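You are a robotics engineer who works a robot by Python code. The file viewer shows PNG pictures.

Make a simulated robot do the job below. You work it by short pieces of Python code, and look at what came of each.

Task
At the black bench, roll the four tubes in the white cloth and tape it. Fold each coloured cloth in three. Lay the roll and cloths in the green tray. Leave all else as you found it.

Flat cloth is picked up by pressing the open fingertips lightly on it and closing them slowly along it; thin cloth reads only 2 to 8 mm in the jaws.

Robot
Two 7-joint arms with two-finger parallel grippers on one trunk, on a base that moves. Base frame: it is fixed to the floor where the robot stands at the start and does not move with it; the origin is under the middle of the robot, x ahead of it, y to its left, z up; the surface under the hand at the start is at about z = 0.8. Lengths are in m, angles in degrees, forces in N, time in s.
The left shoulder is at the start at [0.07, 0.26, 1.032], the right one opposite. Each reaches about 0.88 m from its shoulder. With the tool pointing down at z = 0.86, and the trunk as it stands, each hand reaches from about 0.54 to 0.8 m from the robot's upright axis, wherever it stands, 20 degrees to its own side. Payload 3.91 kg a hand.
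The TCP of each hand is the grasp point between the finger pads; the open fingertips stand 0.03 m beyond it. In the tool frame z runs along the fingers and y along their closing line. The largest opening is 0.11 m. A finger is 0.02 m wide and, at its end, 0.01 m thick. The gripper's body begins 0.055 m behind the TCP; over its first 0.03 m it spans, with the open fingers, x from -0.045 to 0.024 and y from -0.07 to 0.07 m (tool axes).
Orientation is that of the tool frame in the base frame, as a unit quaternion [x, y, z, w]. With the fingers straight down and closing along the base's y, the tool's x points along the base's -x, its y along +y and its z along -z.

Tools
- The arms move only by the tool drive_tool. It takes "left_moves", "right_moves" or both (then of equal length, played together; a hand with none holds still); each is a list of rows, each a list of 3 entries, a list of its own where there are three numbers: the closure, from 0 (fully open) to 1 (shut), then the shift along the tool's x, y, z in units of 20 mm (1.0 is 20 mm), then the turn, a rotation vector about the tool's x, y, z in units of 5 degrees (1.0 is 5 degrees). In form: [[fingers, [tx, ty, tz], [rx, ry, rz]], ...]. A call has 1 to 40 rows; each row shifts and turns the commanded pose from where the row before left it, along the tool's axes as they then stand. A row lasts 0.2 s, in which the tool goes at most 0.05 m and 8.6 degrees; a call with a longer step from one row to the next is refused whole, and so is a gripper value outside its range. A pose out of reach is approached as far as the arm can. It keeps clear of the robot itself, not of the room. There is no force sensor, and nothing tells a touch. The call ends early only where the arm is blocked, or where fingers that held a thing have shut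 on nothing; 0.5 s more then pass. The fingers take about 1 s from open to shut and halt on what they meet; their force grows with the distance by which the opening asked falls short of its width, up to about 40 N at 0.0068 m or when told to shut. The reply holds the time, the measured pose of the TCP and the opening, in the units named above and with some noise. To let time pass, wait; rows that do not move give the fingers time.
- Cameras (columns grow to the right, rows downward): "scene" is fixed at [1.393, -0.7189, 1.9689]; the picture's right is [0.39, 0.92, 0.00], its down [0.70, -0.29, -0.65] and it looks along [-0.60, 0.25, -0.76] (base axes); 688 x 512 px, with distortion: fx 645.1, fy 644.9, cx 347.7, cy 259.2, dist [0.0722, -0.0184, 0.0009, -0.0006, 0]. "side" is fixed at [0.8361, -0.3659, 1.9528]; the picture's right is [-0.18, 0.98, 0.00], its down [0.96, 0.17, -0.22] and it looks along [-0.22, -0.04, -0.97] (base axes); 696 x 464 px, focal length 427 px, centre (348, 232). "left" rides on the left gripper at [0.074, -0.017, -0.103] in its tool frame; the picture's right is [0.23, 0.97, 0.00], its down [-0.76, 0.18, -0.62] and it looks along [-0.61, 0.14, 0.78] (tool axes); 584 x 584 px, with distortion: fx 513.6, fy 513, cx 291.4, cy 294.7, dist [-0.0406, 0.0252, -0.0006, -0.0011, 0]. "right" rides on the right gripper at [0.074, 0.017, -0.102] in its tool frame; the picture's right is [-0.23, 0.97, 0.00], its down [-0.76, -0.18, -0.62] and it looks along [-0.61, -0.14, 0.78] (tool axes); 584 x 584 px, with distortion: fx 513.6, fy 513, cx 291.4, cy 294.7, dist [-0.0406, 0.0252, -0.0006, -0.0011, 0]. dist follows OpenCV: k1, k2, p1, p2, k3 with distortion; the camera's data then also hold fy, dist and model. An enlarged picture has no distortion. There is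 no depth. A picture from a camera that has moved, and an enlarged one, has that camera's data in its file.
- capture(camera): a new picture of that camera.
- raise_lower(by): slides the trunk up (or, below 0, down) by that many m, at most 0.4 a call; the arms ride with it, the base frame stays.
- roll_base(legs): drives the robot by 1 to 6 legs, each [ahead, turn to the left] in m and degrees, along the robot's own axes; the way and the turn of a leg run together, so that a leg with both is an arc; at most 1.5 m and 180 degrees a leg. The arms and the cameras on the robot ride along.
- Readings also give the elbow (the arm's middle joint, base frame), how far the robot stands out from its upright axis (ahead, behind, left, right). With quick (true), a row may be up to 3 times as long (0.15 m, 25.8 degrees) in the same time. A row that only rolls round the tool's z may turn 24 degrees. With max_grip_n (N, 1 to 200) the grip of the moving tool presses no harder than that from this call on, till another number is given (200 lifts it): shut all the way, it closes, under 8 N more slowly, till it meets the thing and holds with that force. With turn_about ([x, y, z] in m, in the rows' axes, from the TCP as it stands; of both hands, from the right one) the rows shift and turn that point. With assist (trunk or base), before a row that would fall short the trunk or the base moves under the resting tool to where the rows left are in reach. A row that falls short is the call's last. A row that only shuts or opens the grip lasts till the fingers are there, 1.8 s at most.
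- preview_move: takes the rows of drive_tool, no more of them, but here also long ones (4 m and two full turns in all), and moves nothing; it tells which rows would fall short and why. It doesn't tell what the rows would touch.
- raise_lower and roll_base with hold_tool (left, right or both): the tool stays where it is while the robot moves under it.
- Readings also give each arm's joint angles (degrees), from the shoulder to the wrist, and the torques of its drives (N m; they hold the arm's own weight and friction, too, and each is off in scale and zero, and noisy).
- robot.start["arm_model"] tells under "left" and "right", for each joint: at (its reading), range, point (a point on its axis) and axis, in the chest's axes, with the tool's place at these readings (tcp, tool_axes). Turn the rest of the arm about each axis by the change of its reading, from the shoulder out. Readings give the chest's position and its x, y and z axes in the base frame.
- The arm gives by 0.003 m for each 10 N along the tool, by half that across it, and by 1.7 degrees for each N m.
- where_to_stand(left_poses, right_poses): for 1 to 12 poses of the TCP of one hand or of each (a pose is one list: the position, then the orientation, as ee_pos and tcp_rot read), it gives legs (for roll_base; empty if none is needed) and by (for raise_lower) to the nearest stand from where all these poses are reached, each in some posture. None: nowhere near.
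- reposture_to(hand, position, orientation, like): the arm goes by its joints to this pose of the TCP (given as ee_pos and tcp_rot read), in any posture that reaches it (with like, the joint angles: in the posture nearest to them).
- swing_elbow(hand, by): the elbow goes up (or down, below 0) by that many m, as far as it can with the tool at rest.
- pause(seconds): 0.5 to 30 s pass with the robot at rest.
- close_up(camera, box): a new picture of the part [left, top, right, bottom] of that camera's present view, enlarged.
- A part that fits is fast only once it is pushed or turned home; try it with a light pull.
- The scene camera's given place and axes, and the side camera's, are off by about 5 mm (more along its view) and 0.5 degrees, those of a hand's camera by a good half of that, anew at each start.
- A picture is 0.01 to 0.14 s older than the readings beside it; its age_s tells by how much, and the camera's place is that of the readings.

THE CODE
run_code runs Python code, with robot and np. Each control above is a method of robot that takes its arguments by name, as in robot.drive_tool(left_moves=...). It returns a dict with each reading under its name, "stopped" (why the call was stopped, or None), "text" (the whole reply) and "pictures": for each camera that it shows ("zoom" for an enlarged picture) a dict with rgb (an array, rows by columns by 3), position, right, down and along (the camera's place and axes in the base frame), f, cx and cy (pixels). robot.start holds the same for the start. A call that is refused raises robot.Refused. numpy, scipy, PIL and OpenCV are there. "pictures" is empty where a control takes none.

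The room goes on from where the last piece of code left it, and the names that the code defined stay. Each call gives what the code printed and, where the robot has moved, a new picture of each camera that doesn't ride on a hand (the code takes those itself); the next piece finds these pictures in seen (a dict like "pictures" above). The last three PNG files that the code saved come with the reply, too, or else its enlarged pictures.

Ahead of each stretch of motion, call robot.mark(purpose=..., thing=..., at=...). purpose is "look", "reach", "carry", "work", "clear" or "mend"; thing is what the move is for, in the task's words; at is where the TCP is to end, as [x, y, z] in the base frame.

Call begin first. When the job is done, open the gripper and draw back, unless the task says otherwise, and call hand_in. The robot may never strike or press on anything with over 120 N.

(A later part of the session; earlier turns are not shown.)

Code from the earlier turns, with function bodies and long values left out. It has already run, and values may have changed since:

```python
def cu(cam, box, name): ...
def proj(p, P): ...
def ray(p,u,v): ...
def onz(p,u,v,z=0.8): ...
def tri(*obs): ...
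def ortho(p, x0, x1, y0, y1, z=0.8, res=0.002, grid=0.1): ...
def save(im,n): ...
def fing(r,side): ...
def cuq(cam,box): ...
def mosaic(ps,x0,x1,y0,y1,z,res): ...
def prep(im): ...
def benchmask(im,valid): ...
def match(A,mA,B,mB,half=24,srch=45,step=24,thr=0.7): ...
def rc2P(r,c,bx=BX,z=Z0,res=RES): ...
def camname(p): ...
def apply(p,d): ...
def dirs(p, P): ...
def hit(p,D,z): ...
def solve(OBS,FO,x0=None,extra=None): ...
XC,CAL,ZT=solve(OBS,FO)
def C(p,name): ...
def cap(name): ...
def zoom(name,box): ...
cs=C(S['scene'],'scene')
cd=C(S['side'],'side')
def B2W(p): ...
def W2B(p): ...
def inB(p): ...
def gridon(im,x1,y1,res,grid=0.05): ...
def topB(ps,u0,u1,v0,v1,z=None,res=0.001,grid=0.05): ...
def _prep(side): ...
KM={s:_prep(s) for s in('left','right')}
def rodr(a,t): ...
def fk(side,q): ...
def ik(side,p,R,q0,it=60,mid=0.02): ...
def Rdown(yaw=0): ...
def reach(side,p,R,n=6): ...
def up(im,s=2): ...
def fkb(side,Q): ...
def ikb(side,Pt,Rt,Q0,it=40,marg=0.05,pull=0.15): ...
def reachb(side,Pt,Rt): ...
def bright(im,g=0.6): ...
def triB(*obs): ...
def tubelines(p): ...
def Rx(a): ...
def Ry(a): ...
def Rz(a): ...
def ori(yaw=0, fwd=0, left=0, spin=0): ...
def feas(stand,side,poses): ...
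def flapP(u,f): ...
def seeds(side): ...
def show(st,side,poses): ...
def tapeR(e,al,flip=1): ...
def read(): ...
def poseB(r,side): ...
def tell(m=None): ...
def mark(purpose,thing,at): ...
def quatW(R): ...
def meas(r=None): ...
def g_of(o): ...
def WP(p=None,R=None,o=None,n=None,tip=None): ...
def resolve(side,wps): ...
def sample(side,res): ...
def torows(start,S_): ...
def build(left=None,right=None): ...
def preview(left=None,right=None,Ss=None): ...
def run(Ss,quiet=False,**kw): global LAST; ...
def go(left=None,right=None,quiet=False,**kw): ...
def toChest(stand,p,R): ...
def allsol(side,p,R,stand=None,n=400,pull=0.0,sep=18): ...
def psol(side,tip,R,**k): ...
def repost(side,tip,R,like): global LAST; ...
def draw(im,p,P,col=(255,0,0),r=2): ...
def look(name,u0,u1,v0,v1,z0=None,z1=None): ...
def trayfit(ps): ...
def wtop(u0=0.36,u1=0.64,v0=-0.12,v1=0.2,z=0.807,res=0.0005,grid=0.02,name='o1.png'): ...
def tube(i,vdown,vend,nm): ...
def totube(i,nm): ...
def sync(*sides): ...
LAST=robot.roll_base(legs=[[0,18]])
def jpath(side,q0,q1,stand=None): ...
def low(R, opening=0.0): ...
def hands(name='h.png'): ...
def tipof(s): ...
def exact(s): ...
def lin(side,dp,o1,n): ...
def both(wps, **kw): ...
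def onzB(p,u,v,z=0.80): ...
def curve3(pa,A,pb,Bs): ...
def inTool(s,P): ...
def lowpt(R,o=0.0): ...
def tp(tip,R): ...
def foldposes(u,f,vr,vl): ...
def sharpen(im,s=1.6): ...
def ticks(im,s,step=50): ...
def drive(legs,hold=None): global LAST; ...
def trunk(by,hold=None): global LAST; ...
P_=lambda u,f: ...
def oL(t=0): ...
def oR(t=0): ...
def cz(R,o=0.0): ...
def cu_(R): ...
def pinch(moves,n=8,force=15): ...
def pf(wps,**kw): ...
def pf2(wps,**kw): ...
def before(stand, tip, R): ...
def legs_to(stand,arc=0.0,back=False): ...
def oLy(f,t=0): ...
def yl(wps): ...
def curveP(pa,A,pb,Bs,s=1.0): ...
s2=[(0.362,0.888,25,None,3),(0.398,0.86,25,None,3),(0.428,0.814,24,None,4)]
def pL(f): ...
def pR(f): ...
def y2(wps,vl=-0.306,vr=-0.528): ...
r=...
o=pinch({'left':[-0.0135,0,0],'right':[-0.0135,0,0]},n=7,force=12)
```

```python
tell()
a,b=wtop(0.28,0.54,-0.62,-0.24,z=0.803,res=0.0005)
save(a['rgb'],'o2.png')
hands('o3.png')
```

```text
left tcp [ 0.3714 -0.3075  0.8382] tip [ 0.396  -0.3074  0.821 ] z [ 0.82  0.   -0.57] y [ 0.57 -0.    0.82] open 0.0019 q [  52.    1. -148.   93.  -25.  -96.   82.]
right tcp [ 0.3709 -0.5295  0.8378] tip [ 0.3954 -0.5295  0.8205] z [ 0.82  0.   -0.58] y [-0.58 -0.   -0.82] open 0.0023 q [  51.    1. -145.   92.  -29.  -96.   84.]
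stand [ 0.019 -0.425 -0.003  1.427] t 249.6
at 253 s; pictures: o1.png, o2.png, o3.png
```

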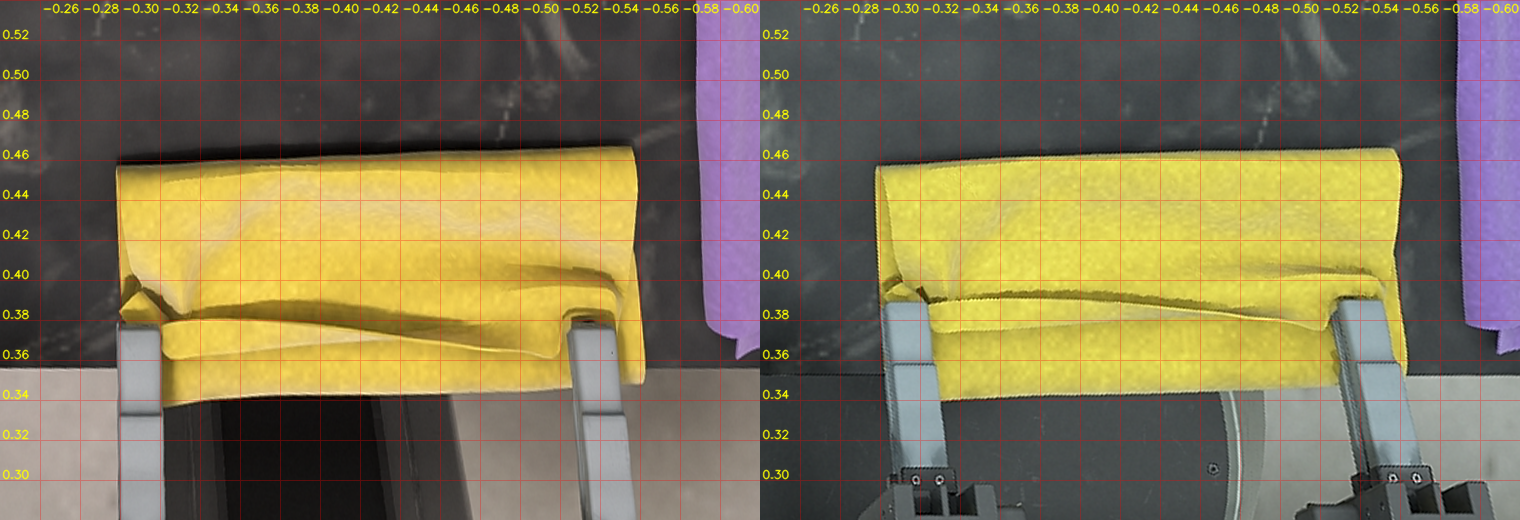

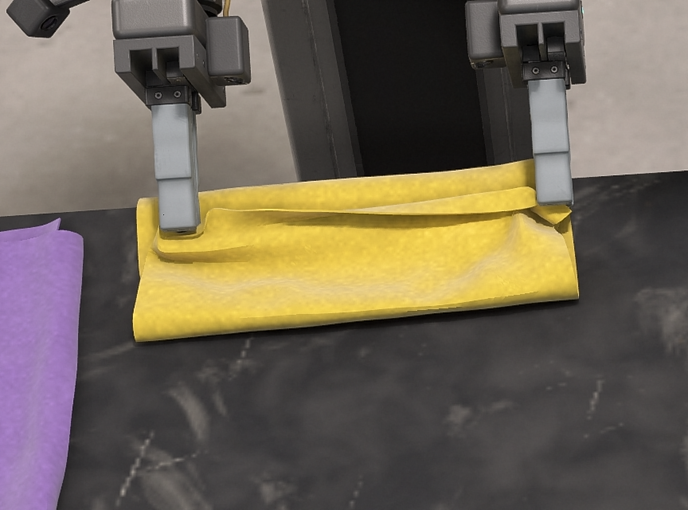

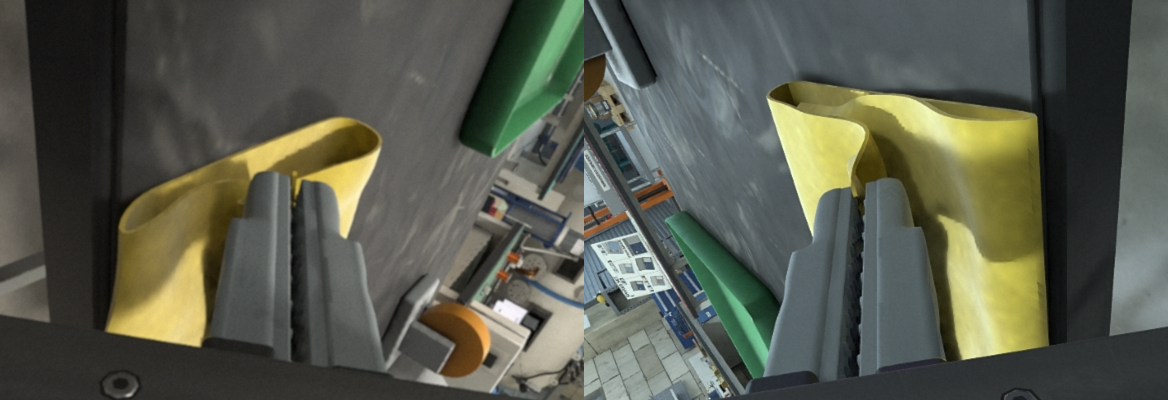

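```python
print(lowpt(pL(55),0.022),lowpt(pL(55),0.0))
mark('work','yellow cloth',(0.365,-0.3065,0.835))
L=[WP(tip=(0.389,-0.3065,0.818),R=pL(55),n=2)]
Rr=[WP(tip=(0.385,-0.530,0.818),R=pR(55),n=2)]
r=preview(L,Rr)
if 'every row' in r['text']: go(L,Rr)
mark('clear','yellow cloth',(0.33,-0.3065,0.86))
W=dict(left=[WP(tip=(0.388,-0.3065,0.824),R=pL(55),o=0.022,n=3),WP(tip=(0.388,-0.3065,0.824),R=pL(55),o=0.022,n=1),WP(tip=(0.365,-0.3065,0.832),R=pL(50),o=0.022,n=2),WP(tip=(0.35,-0.3065,0.86),R=pL(40),o=0.022,n=3)],
       right=[WP(tip=(0.384,-0.530,0.824),R=pR(55),o=0.022,n=3),WP(tip=(0.384,-0.530,0.824),R=pR(55),o=0.022,n=1),WP(tip=(0.362,-0.530,0.832),R=pR(50),o=0.022,n=2),WP(tip=(0.35,-0.530,0.86),R=pR(40),o=0.022,n=3)])
r=preview(**W)
if 'every row' in r['text']: go(**W)
a,b=wtop(0.28,0.54,-0.62,-0.24,z=0.803,res=0.0005)
save(a['rgb'],'o2.png')
hands('o3.png')
```

```text
[-0.012  -0.     -0.0172] [-0.0057 -0.     -0.0082]
preview 2 rows: every row is in reach
left tip [ 0.39   -0.3069  0.8175] err mm [ 1.1 -0.4 -0.5] deg 0.2 open 0.0019 q [  51.    1. -148.   93.  -26.  -96.   84.] tq [15.7 -2.5  0.1  4.9 -0.3 -0.7 -0.3]
right tip [ 0.3855 -0.5294  0.8172] err mm [ 0.6  0.6 -0.7] deg 0.3 open 0.0023 q [  50.    0. -145.   92.  -29.  -96.   84.] tq [11.5 -1.9  3.6  2.6  0.3 -0.7  0. ]
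preview 9 rows: every row is in reach
left tip [ 0.351  -0.3067  0.8597] err mm [ 1.1 -0.2 -0.3] deg 0.1 open 0.0224 q [  49.   16. -126.  111.  -32.  -94.   67.] tq [16.1 -1.8  0.4  6.7 -0.  -0.6 -0.3]
right tip [ 0.3505 -0.5292  0.8596] err mm [ 0.5  0.8 -0.4] deg 0.2 open 0.0224 q [  47.   16. -123.  110.  -32.  -94.   64.] tq [11.8 -0.4  4.1  3.4  0.4 -0.6 -0. ]
at 256 s; pictures: scene, side, o1.png, o2.png, o3.png
```

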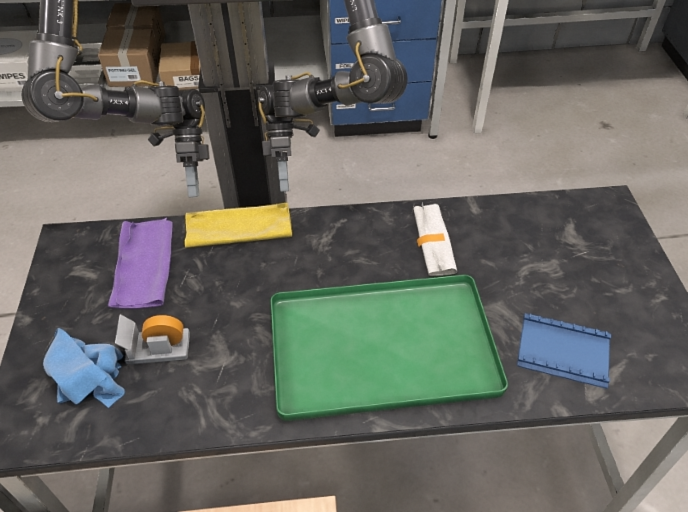

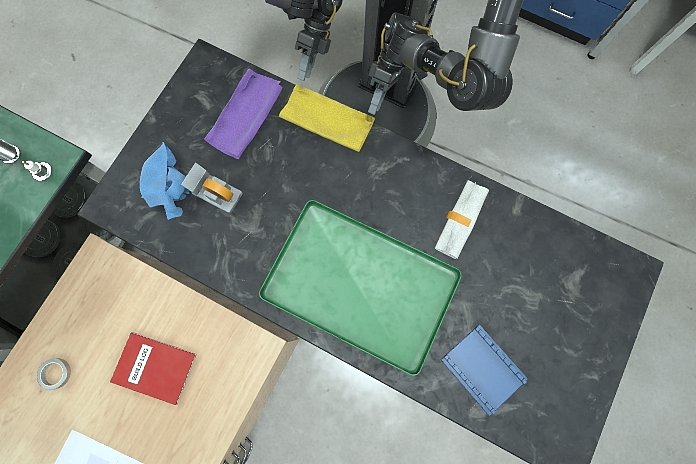

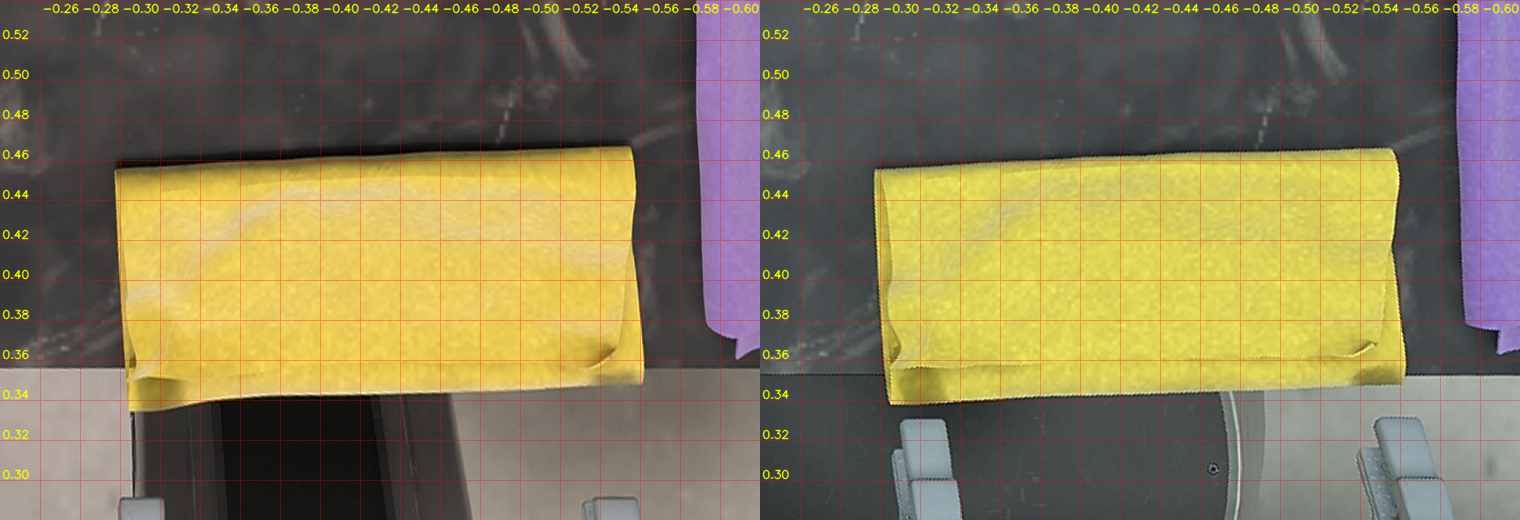

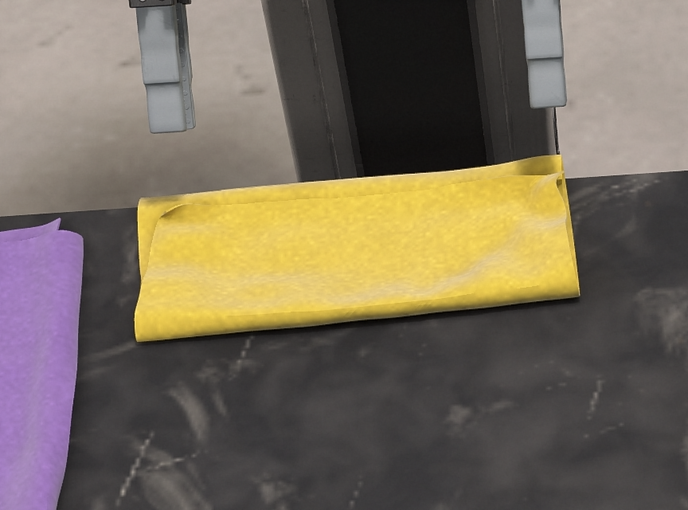

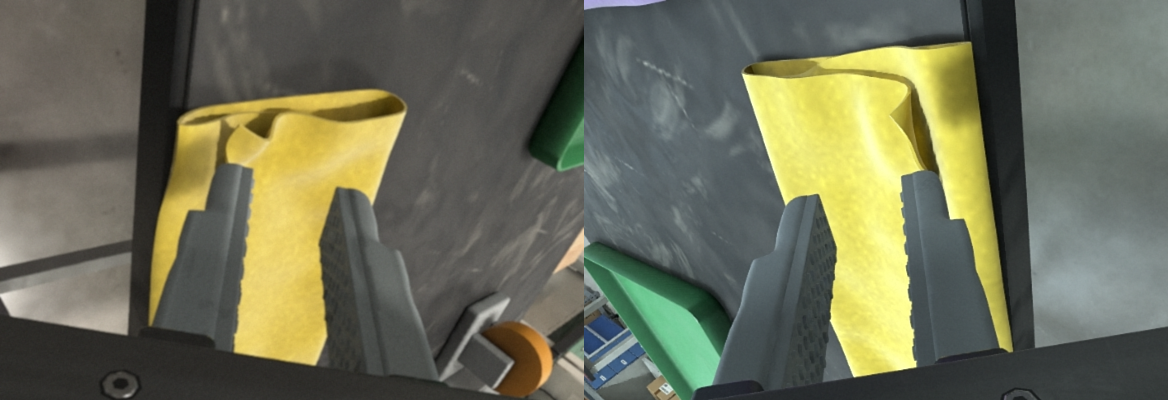

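```python
bs=look('scene',0.66,0.90,-0.85,-0.62,ZT,ZT+0.04); bd=look('side',0.66,0.90,-0.85,-0.62,ZT,ZT+0.04)
from PIL import Image
def big(im,s=2): return np.array(Image.fromarray(im).resize((im.shape[1]*s,im.shape[0]*s),Image.BICUBIC))
print(bs['rgb'].shape,bd['rgb'].shape)
save(big(bs['rgb']),'o1.png'); save(big(bd['rgb']),'o2.png')
save(np.hstack([topB([bs],0.64,0.92,-0.87,-0.60,z=0.81,res=0.0004,grid=0.02),topB([bd],0.64,0.92,-0.87,-0.60,z=0.81,res=0.0004,grid=0.02)]),'o3.png')
```

```text
(510, 688, 3) (464, 696, 3)
at 256 s; pictures: o1.png, o2.png, o3.png
```

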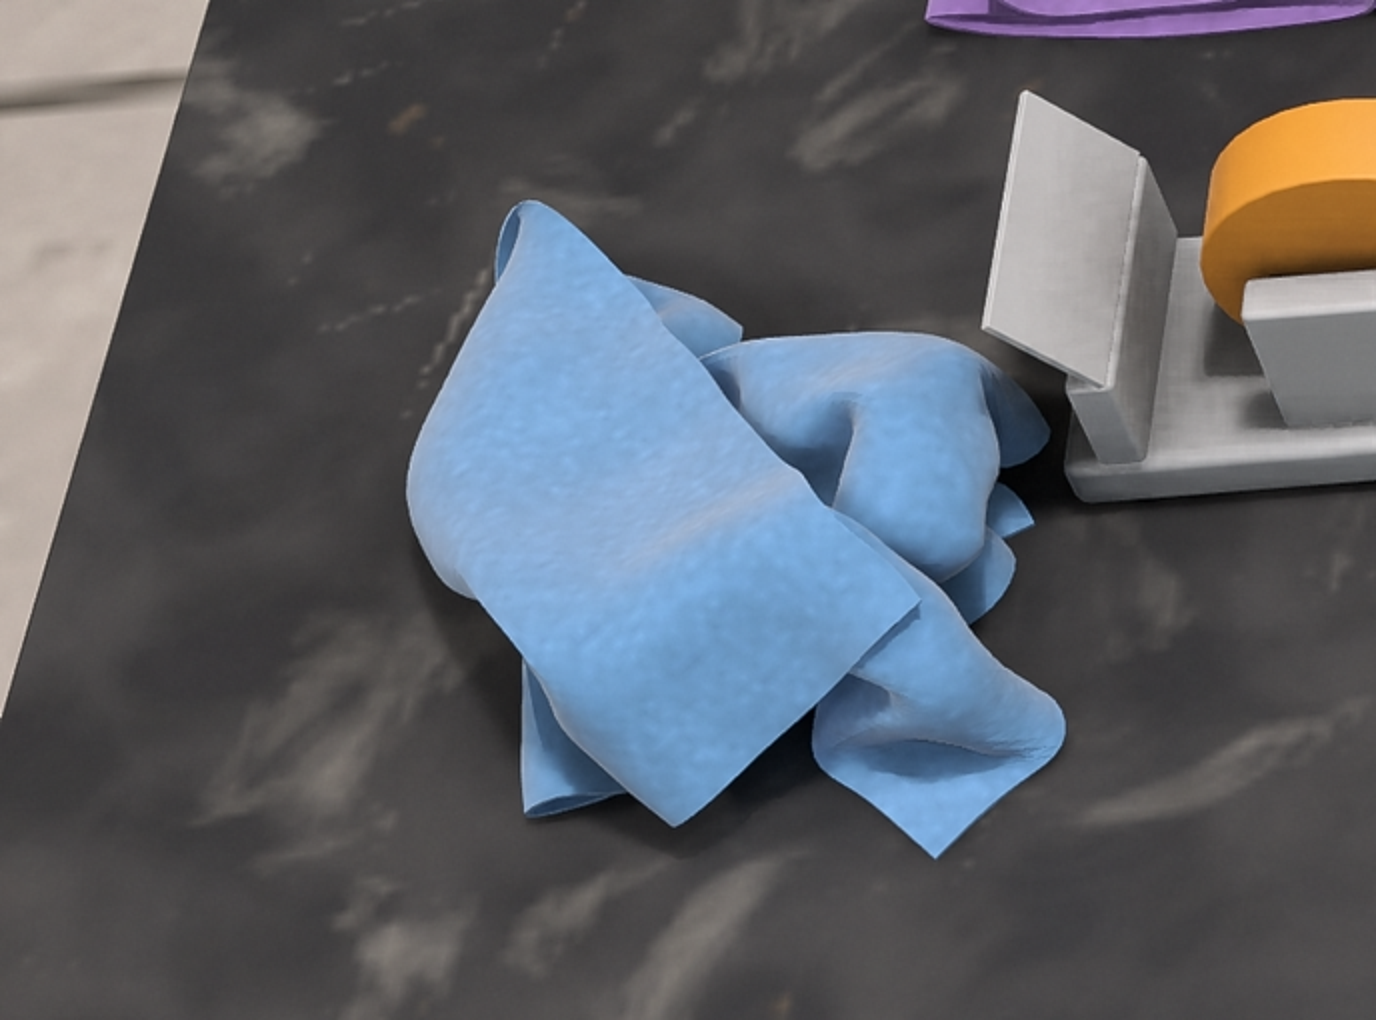

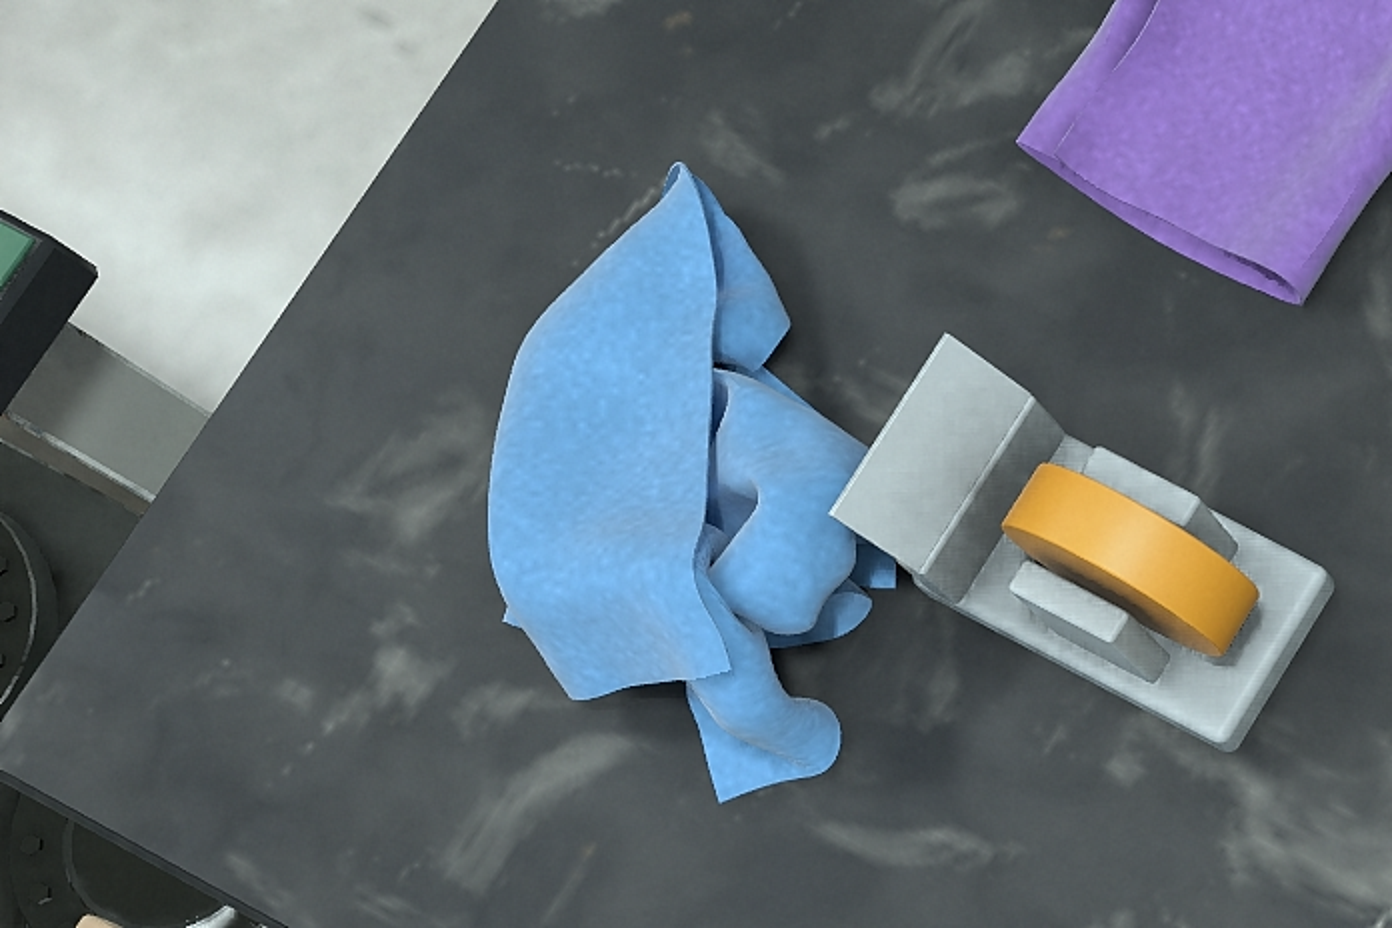

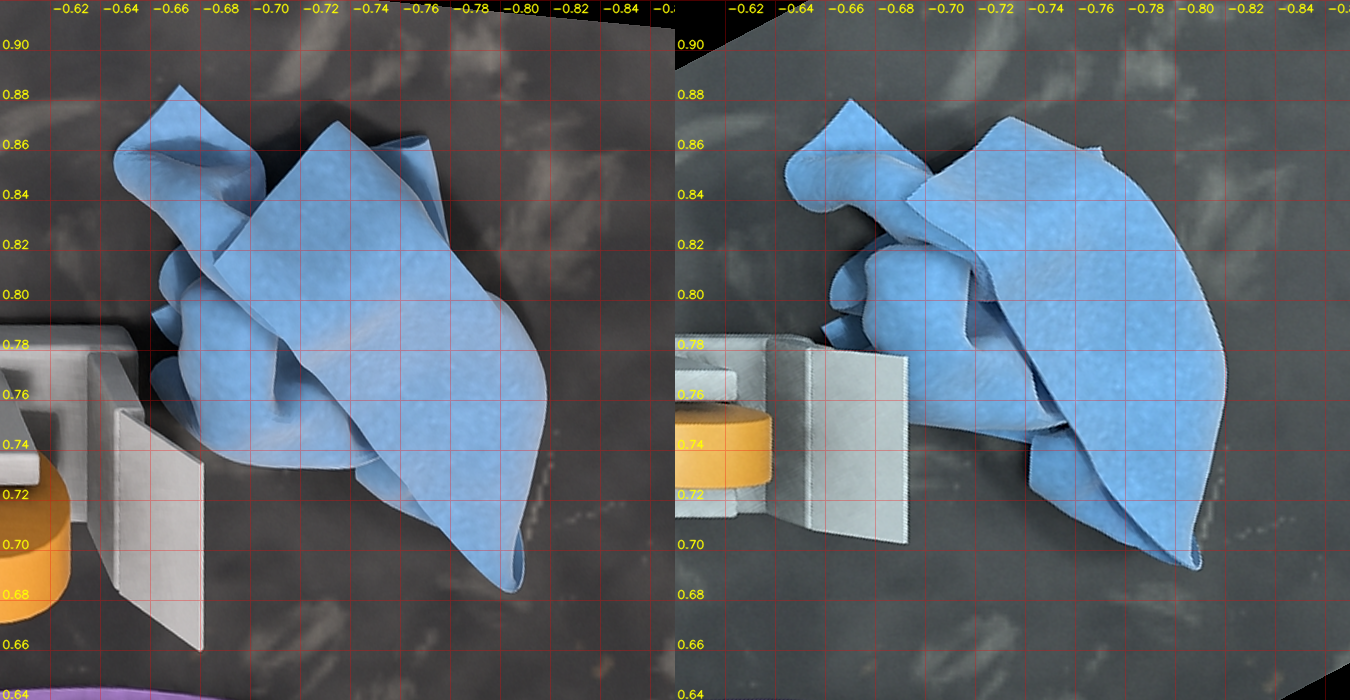

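```python
pts={'B1':((920,600),(730,671)),'F1':((673,826),(578,699)),'B2':((935,858),(720,802)),'B3':((1033,525),(895,587)),'apex':((527,202),(678,163)),'F2':((527,817),(503,620)),'F3':((742,328),(790,325))}
PB={}
for k,(a,b) in pts.items():
    X,e=triB((bs,a[0]/2,a[1]/2),(bd,b[0]/2,b[1]/2)); PB[k]=X; print(k,X,e)
z1=look('scene',0.80,0.89,-0.80,-0.66,ZT,ZT+0.04); z2=look('side',0.80,0.89,-0.80,-0.66,ZT,ZT+0.04)
save(big(z1['rgb']),'o1.png'); save(big(z2['rgb']),'o2.png')
```

```text
B1 [ 0.843  -0.6687  0.8546] [0.0003, 0.0003]
F1 [ 0.8723 -0.7337  0.8094] [0.0015, 0.0015]
B2 [ 0.8803 -0.6752  0.799 ] [0.0001, 0.0001]
B3 [ 0.7879 -0.6642  0.798 ] [0.0001, 0.0001]
apex [ 0.6966 -0.7969  0.8276] [0.0008, 0.0008]
F2 [ 0.8609 -0.7742  0.8015] [0.0004, 0.0004]
F3 [ 0.7248 -0.7447  0.8037] [0.0002, 0.0002]
at 256 s; pictures: o1.png, o2.png
```

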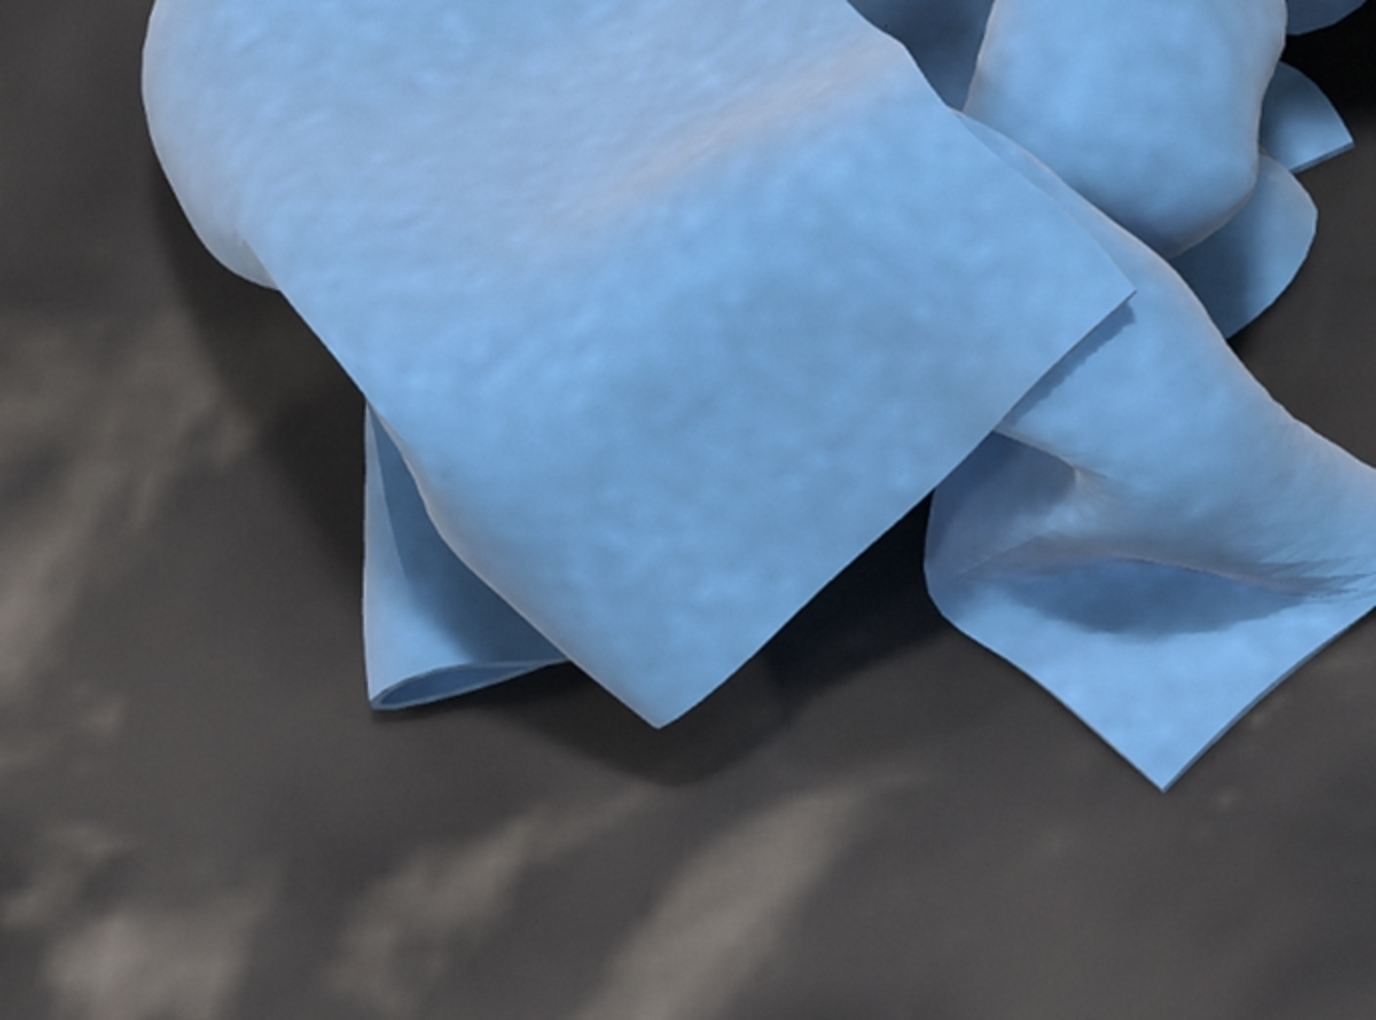

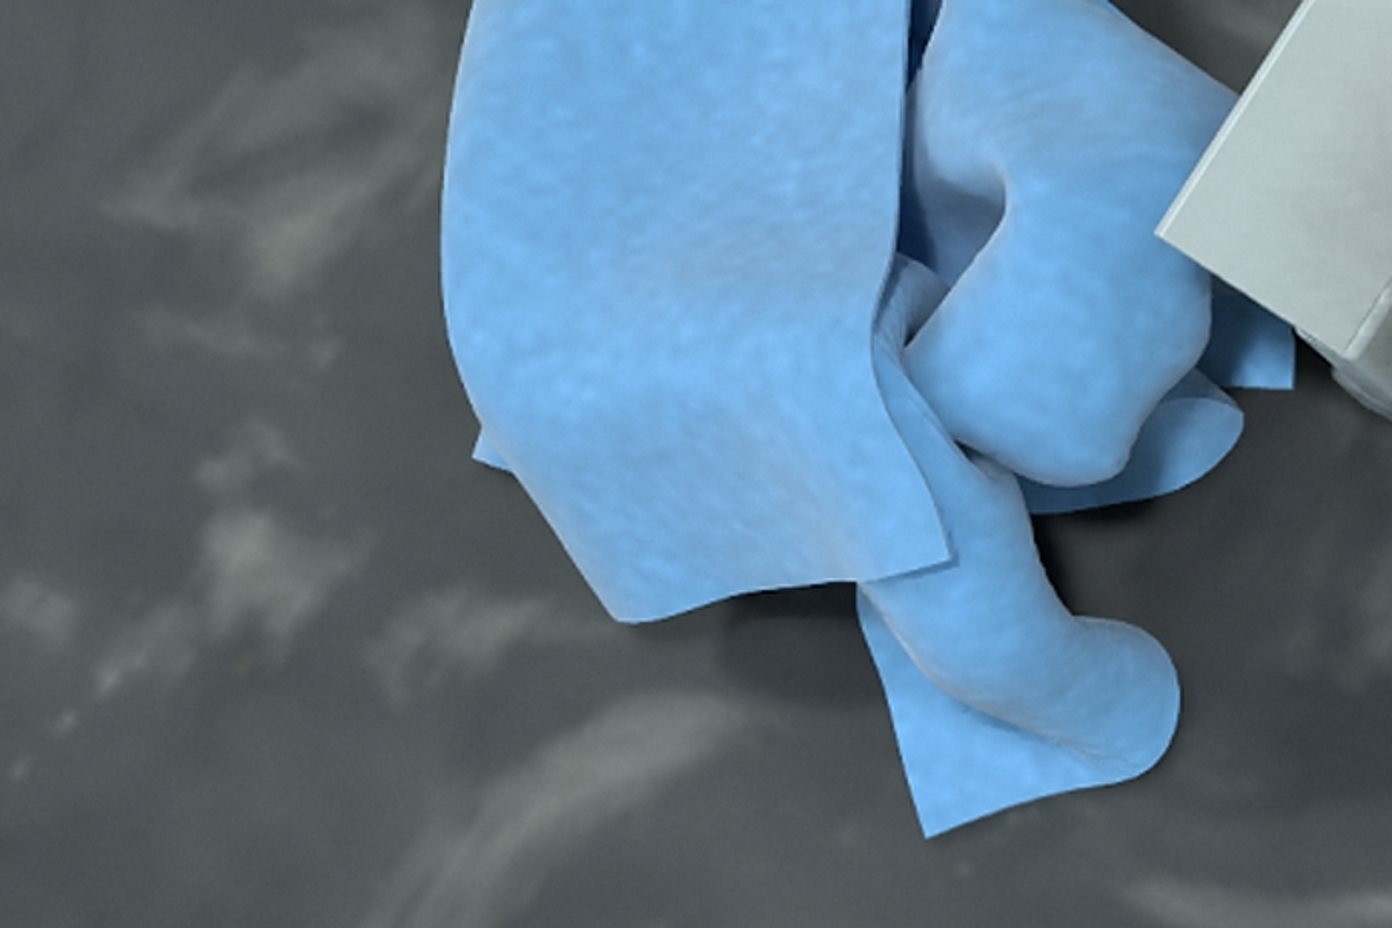

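```python
print(LAST['text'][-1500:])
z1=zoom('scene',np.array([proj(cs,B2W(PB['B1'])[None])[0]]*2).ravel()+[-30,-28,30,20]); z2=zoom('side',np.array([proj(cd,B2W(PB['B1'])[None])[0]]*2).ravel()+[-30,-26,30,16])
save(np.vstack([z1['rgb'][:,:688],z2['rgb'][:,:688]]),'o1.png')
z3=look('scene',0.69,0.76,-0.82,-0.73,ZT,ZT+0.03); z4=look('side',0.69,0.76,-0.82,-0.73,ZT,ZT+0.03)
save(np.vstack([z3['rgb'][:,:688],z4['rgb'][:,:688]]),'o2.png')
```

```text
clock: 255.7
left_ee_pos: [0.2247, -0.392, 0.8827]
left_tcp_rot: [0.757, 0.557, 0.202, 0.275]
left_opening: 0.0224
left_joint angles: [49.0, 16.2, -125.9, 111.4, -32.2, -93.5, 66.6]
left_joint torques: [16.13, -1.75, 0.36, 6.66, -0.02, -0.57, -0.26]
left_elbow: [0.315, -0.186, 1.17]
right_ee_pos: [0.1576, -0.6041, 0.8826]
right_tcp_rot: [-0.557, 0.757, -0.275, 0.201]
right_opening: 0.0224
right_joint angles: [47.3, 15.5, -123.3, 110.3, -32.1, -94.0, 63.9]
right_joint torques: [11.81, -0.44, 4.09, 3.38, 0.41, -0.62, -0.01]
right_elbow: [0.106, -0.831, 1.162]
left joints allow a turn about the tool's z of: [260.0, -130.0]
right joints allow a turn about the tool's z of: [140.0, -260.0]
trunk travel left (down, up): [-0.936, 0.004]
robot x, y, heading: [-0.1108, -0.4107, -17.4]
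stands out: [0.42, 0.28, 0.41, 0.41]
chest position: [-0.1091, -0.4109, 1.4265]
chest axes: [[0.9541, -0.2995, -0.0001], [0.2995, 0.9541, -0.0001], [0.0001, 0.0, 1.0]]
at 256 s; pictures: o1.png, o2.png
```

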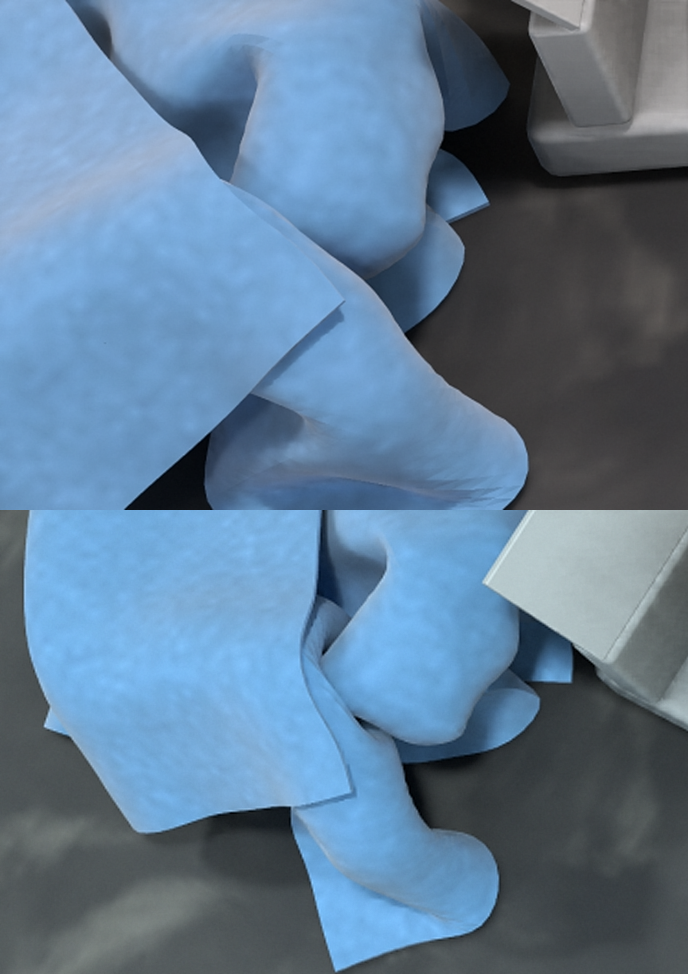

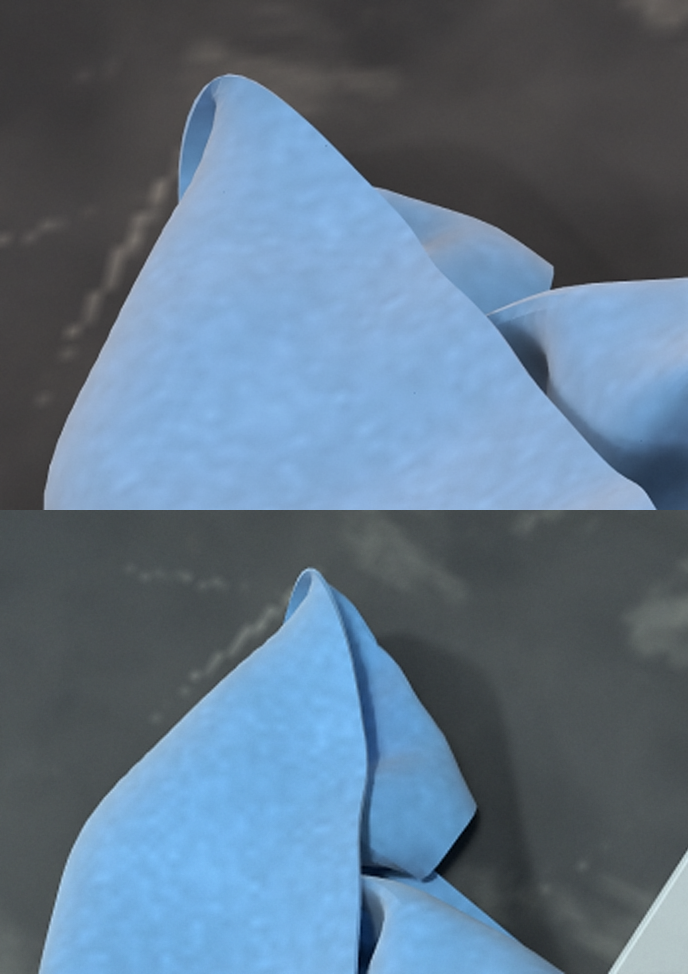

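```python
tipB2=np.array([0.871,-0.675,0.80])
for zc in (1.426,1.38,1.33):
    for ub in (0.12,0.16,0.20,0.24,0.28):
        st=(ub,-0.425,0,zc)
        print(zc,ub,'spin180',show(st,'right',[tp(tipB2,ori(0,5,0,180)),tp(tipB2+[0,0,0.12],ori(0,10,0,180)),tp((0.82,-0.72,1.15),ori(0,45,0,180)),tp((ub+0.55,-0.55,1.32),ori(0,70,0,180)),tp((ub+0.5,-0.5,1.32),ori(20,70,0,180))]),
              '| spin0',show(st,'right',[tp(tipB2,ori(0,5)),tp(tipB2+[0,0,0.12],ori(0,10)),tp((0.82,-0.72,1.15),ori(0,45)),tp((ub+0.55,-0.55,1.32),ori(0,70)),tp((ub+0.5,-0.5,1.32),ori(20,70))]))
for ub in (0.16,0.22):
    print(ub); psol('right',tipB2,ori(0,5,0,180),stand=(ub,-0.425,0,1.426))
print(np.degrees(KM['right']['rg']).round(),np.degrees(KM['left']['rg']).round())
```

```text
1.426 0.12 spin180  .  . 20  4  . | spin0  .  . 21  4  .
1.426 0.16 spin180  . 18 21  4  . | spin0  . 26 22  4  .
1.426 0.2 spin180  . 18 17  4  . | spin0  . 27 19  4  .
1.426 0.24 spin180 15 15 14  4  . | spin0 26 24 16  4  .
1.426 0.28 spin180 28 21  6  4  . | spin0 28 20 11  4  .
1.38 0.12 spin180  . 10 19  2  . | spin0  . 19 21  .  .
1.38 0.16 spin180  . 22 13  2  . | spin0  . 26 16  .  .
1.38 0.2 spin180 12 16 10  2  . | spin0 23 23 11  .  .
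1.38 0.24 spin180 25 16  6  2  . | spin0 27 16  7  .  .
1.38 0.28 spin180 17 10  2  2  . | spin0 27 12  4  .  .
1.33 0.12 spin180  . 16 11  .  . | spin0  . 26 14  .  .
1.33 0.16 spin180  . 15  6  .  . | spin0  . 22  9  .  .
1.33 0.2 spin180 19 14  2  .  . | spin0 27 14  4  .  .
1.33 0.24 spin180 13  5  2  .  . | spin0 25  8  .  .  .
1.33 0.28 spin180 18  2  2  .  . | spin0 21  4  .  .  .
0.16
0.22
[[ -66.  170.]
 [ -23.  147.]
 [-147.  147.]
 [   2.  144.]
 [ -84.   84.]
 [-115.  115.]
 [-172.  172.]] [[ -66.  170.]
 [ -23.  147.]
 [-147.  147.]
 [   2.  144.]
 [ -84.   84.]
 [-115.  115.]
 [-172.  172.]]
at 256 s; pictures: none, as the robot has not moved
```

```python
def oB(f,yaw=0,left=0): return ori(yaw,f,left,180)
for du in (0.24,0.26):
    sh=np.array([du,0,0])
    Wr=[WP(tip=(0.45,-0.58,0.94),R=ori(0,30,0,120),o=0.035),WP(tip=np.array([0.845,-0.675,0.955])-sh,R=oB(15),o=0.046),
        WP(tip=np.array([0.872,-0.675,0.87])-sh,R=oB(6)),WP(tip=np.array([0.871,-0.675,0.80])-sh,R=oB(5)),
        WP(tip=np.array([0.865,-0.69,0.92])-sh,R=oB(15)),WP(tip=np.array([0.85,-0.73,1.12])-sh,R=oB(45)),WP(tip=np.array([0.88,-0.70,1.33])-sh,R=oB(70))]
    preview(right=Wr)
st=(0.02,-0.145,0,1.426)
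for u in (0.58,0.62,0.66,0.70):
    for z in (1.25,1.30,1.35):
        print(u,z,'R:',' | '.join(show(st,'right',[tp((u,v,z),oB(f,yaw)) for f in (30,50,70) for yaw in (0,30)]) for v in (-0.18,-0.28,-0.38)))
for u in (0.58,0.62,0.66):
    for z in (1.0,1.05,1.1):
        print(u,z,'L:',' | '.join(show(st,'left',[tp((u,v,z),ori(yaw,f,0,-180)) for f in (60,80) for yaw in (0,-30,-60,-90)]) for v in (-0.12,-0.20,-0.28)))
```

```text
preview 44 rows: right hand would fall short: row 33, 34, 35, 36, 37, 38, 39, 40 (row 33: the arm would meet the robot's body; short by 0.019 m and 3.0 degrees; another posture of the arm reaches the last pose; with assist the robot looks for a place from which the rows are in reach)
preview 44 rows: right hand would fall short: row 32, 33, 34, 35, 36, 37, 38, 39, 40 (row 32: the arm would meet the robot's body; short by 0.02 m and 3.0 degrees; another posture of the arm reaches the last pose; with assist the robot looks for a place from which the rows are in reach)
0.58 1.25 R:  .  .  .  6  6 13 |  .  .  .  .  8  9 |  .  2  2  5  4 10
0.58 1.3 R:  .  .  .  .  2 11 |  .  .  .  .  6  6 |  .  2  .  7  .  8
0.58 1.35 R:  .  .  .  .  . 10 |  .  .  .  .  3  6 |  .  2  .  9  .  7
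0.62 1.25 R:  .  .  3  9 13 21 |  .  .  4  2 15 17 |  .  2  2  7 11 18
0.62 1.3 R:  .  .  .  2  9 19 |  .  .  .  . 13 14 |  .  2  .  8  9 16
0.62 1.35 R:  .  .  .  .  5 16 |  .  .  .  . 10 14 |  .  2  .  8  8 15
0.66 1.25 R:  .  .  9 12 19 28 |  .  .  9  5 23 24 |  .  2  8  9 19 26
0.66 1.3 R:  .  .  4  6 16 27 |  .  .  3  . 21 23 |  .  2  3  8 17 25
0.66 1.35 R:  .  .  .  2 12 25 |  .  .  .  . 16 23 |  .  3  .  7  8 24
0.7 1.25 R:  2  2 14  7 26 36 |  .  . 14 10 32 33 |  .  3 13  7 27 34
0.7 1.3 R:  .  .  9 11 22 35 |  .  .  8  4 27 31 |  .  3  7  7 21 33
0.7 1.35 R:  .  .  5  5 18 30 |  .  .  3  2 22 28 |  .  5  2  7 16 29
0.58 1.0 L: 26 40 48 35 12 33 47 39 | 22 38 46 38 10 32 45 39 | 11 26 35 30  . 24 35 29
0.58 1.05 L: 22 32 42 37  9 30 47 42 | 21 39 46 40 12 28 47 42 | 13 27 36 33  4 25 38 34
0.58 1.1 L: 17 26 36 41 11 27 41 46 | 16 33 40 43  9 26 44 46 | 14 28 37 34  7 24 40 37
0.62 1.0 L: 32 46 52 36 14 38 47 42 | 22 38 43 36  9 35 43 33 | 10 26 33 25  2 23 32 21
0.62 1.05 L: 29 39 49 37 16 38 50 41 | 24 39 46 39 14 37 46 39 | 12 27 35 28  4 25 35 28
0.62 1.1 L: 24 33 45 40 14 38 49 43 | 23 40 47 41 16 36 49 42 | 13 28 36 31  7 25 38 32
0.66 1.0 L: 33 47 50 38  6 44 46 13 | 22 36 40 29 10 33 39  . |  9 24 29 15  . 21 28  .
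0.66 1.05 L: 35 46 53 39 16 43 49 40 | 23 38 43 33 13 36 43 31 | 11 26 32 22  4 24 32 18
0.66 1.1 L: 32 41 52 39 22 44 52 43 | 25 39 44 36 16 38 46 37 | 12 27 33 25  6 26 35 26
at 256 s; pictures: scene, side
```

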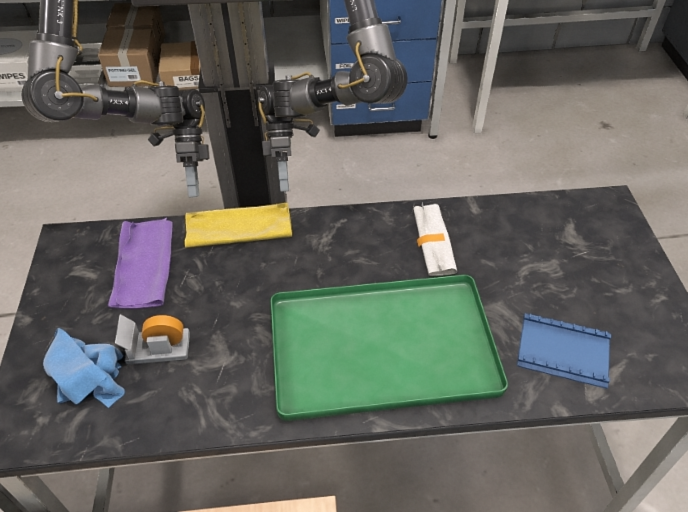

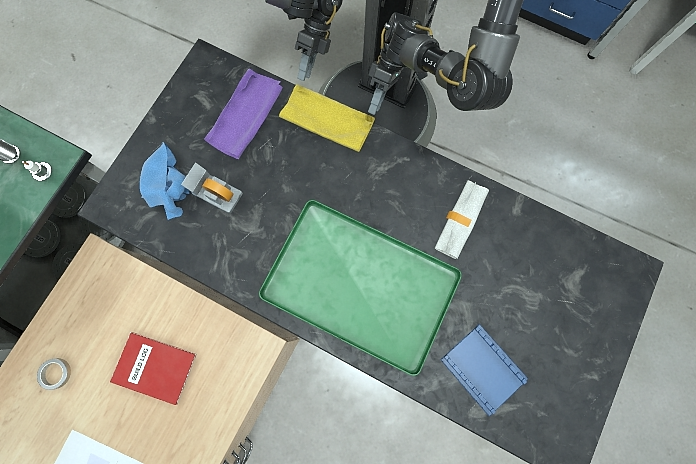

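```python
du=0.24; sh=np.array([du,0,0])
base=[WP(tip=(0.45,-0.58,0.94),R=ori(0,30,0,120),o=0.035),WP(tip=np.array([0.845,-0.675,0.955])-sh,R=oB(15),o=0.046),
        WP(tip=np.array([0.872,-0.675,0.87])-sh,R=oB(6)),WP(tip=np.array([0.871,-0.675,0.80])-sh,R=oB(5))]
for lift in ([((0.87,-0.69,0.92),oB(20)),((0.89,-0.72,1.10),oB(60)),((0.93,-0.68,1.30),oB(85,15))],
             [((0.87,-0.69,0.92),oB(25)),((0.89,-0.71,1.08),oB(60,10)),((0.93,-0.62,1.30),oB(80,25))],
             [((0.87,-0.69,0.92),oB(25)),((0.89,-0.71,1.08),oB(65,10)),((0.92,-0.66,1.32),oB(90,20))]):
    preview(right=base+[WP(tip=np.array(t)-sh,R=R) for t,R in lift])
```

```text
preview 44 rows: every row is in reach
preview 44 rows: every row is in reach
preview 45 rows: every row is in reach
at 256 s; pictures: scene, side
```

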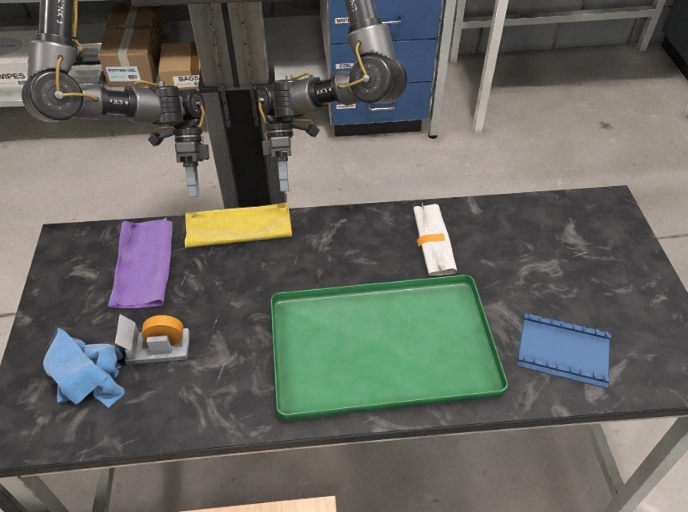

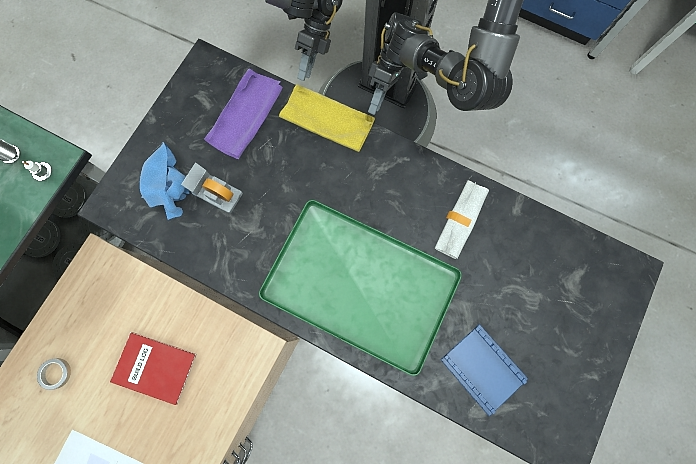

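```python
Wr=[WP(tip=(0.45,-0.58,0.935),R=ori(0,30,0,122),o=0.035),WP(tip=(0.62,-0.675,0.95),R=oB(12),o=0.046)]
Wl=[WP(tip=(0.44,-0.30,0.96),R=ori(-18,58,0,-128),o=0.03),WP(tip=(0.55,-0.32,1.08),R=ori(-45,85,0,-180),o=0.04)]
r=preview(Wl,Wr)
if 'every row' in r['text']:
    mark('reach','blue cloth',(0.86,-0.675,0.95))
    if go(Wl,Wr):
        drive([[0.24,0]]); tell()
        h=cap('right'); save(big(h['rgb']),'o1.png')
```

```text
preview 25 rows: left hand would fall short: row 17, 18, 19, 20, 21, 22, 23 (row 17: joint 3, 5, 6 at its end (1 is at the shoulder); short by 0.007 m and 4.0 degrees; another posture of the arm reaches the last pose; with assist the robot looks for a place from which the rows are in reach)
at 256 s; pictures: scene, side
```

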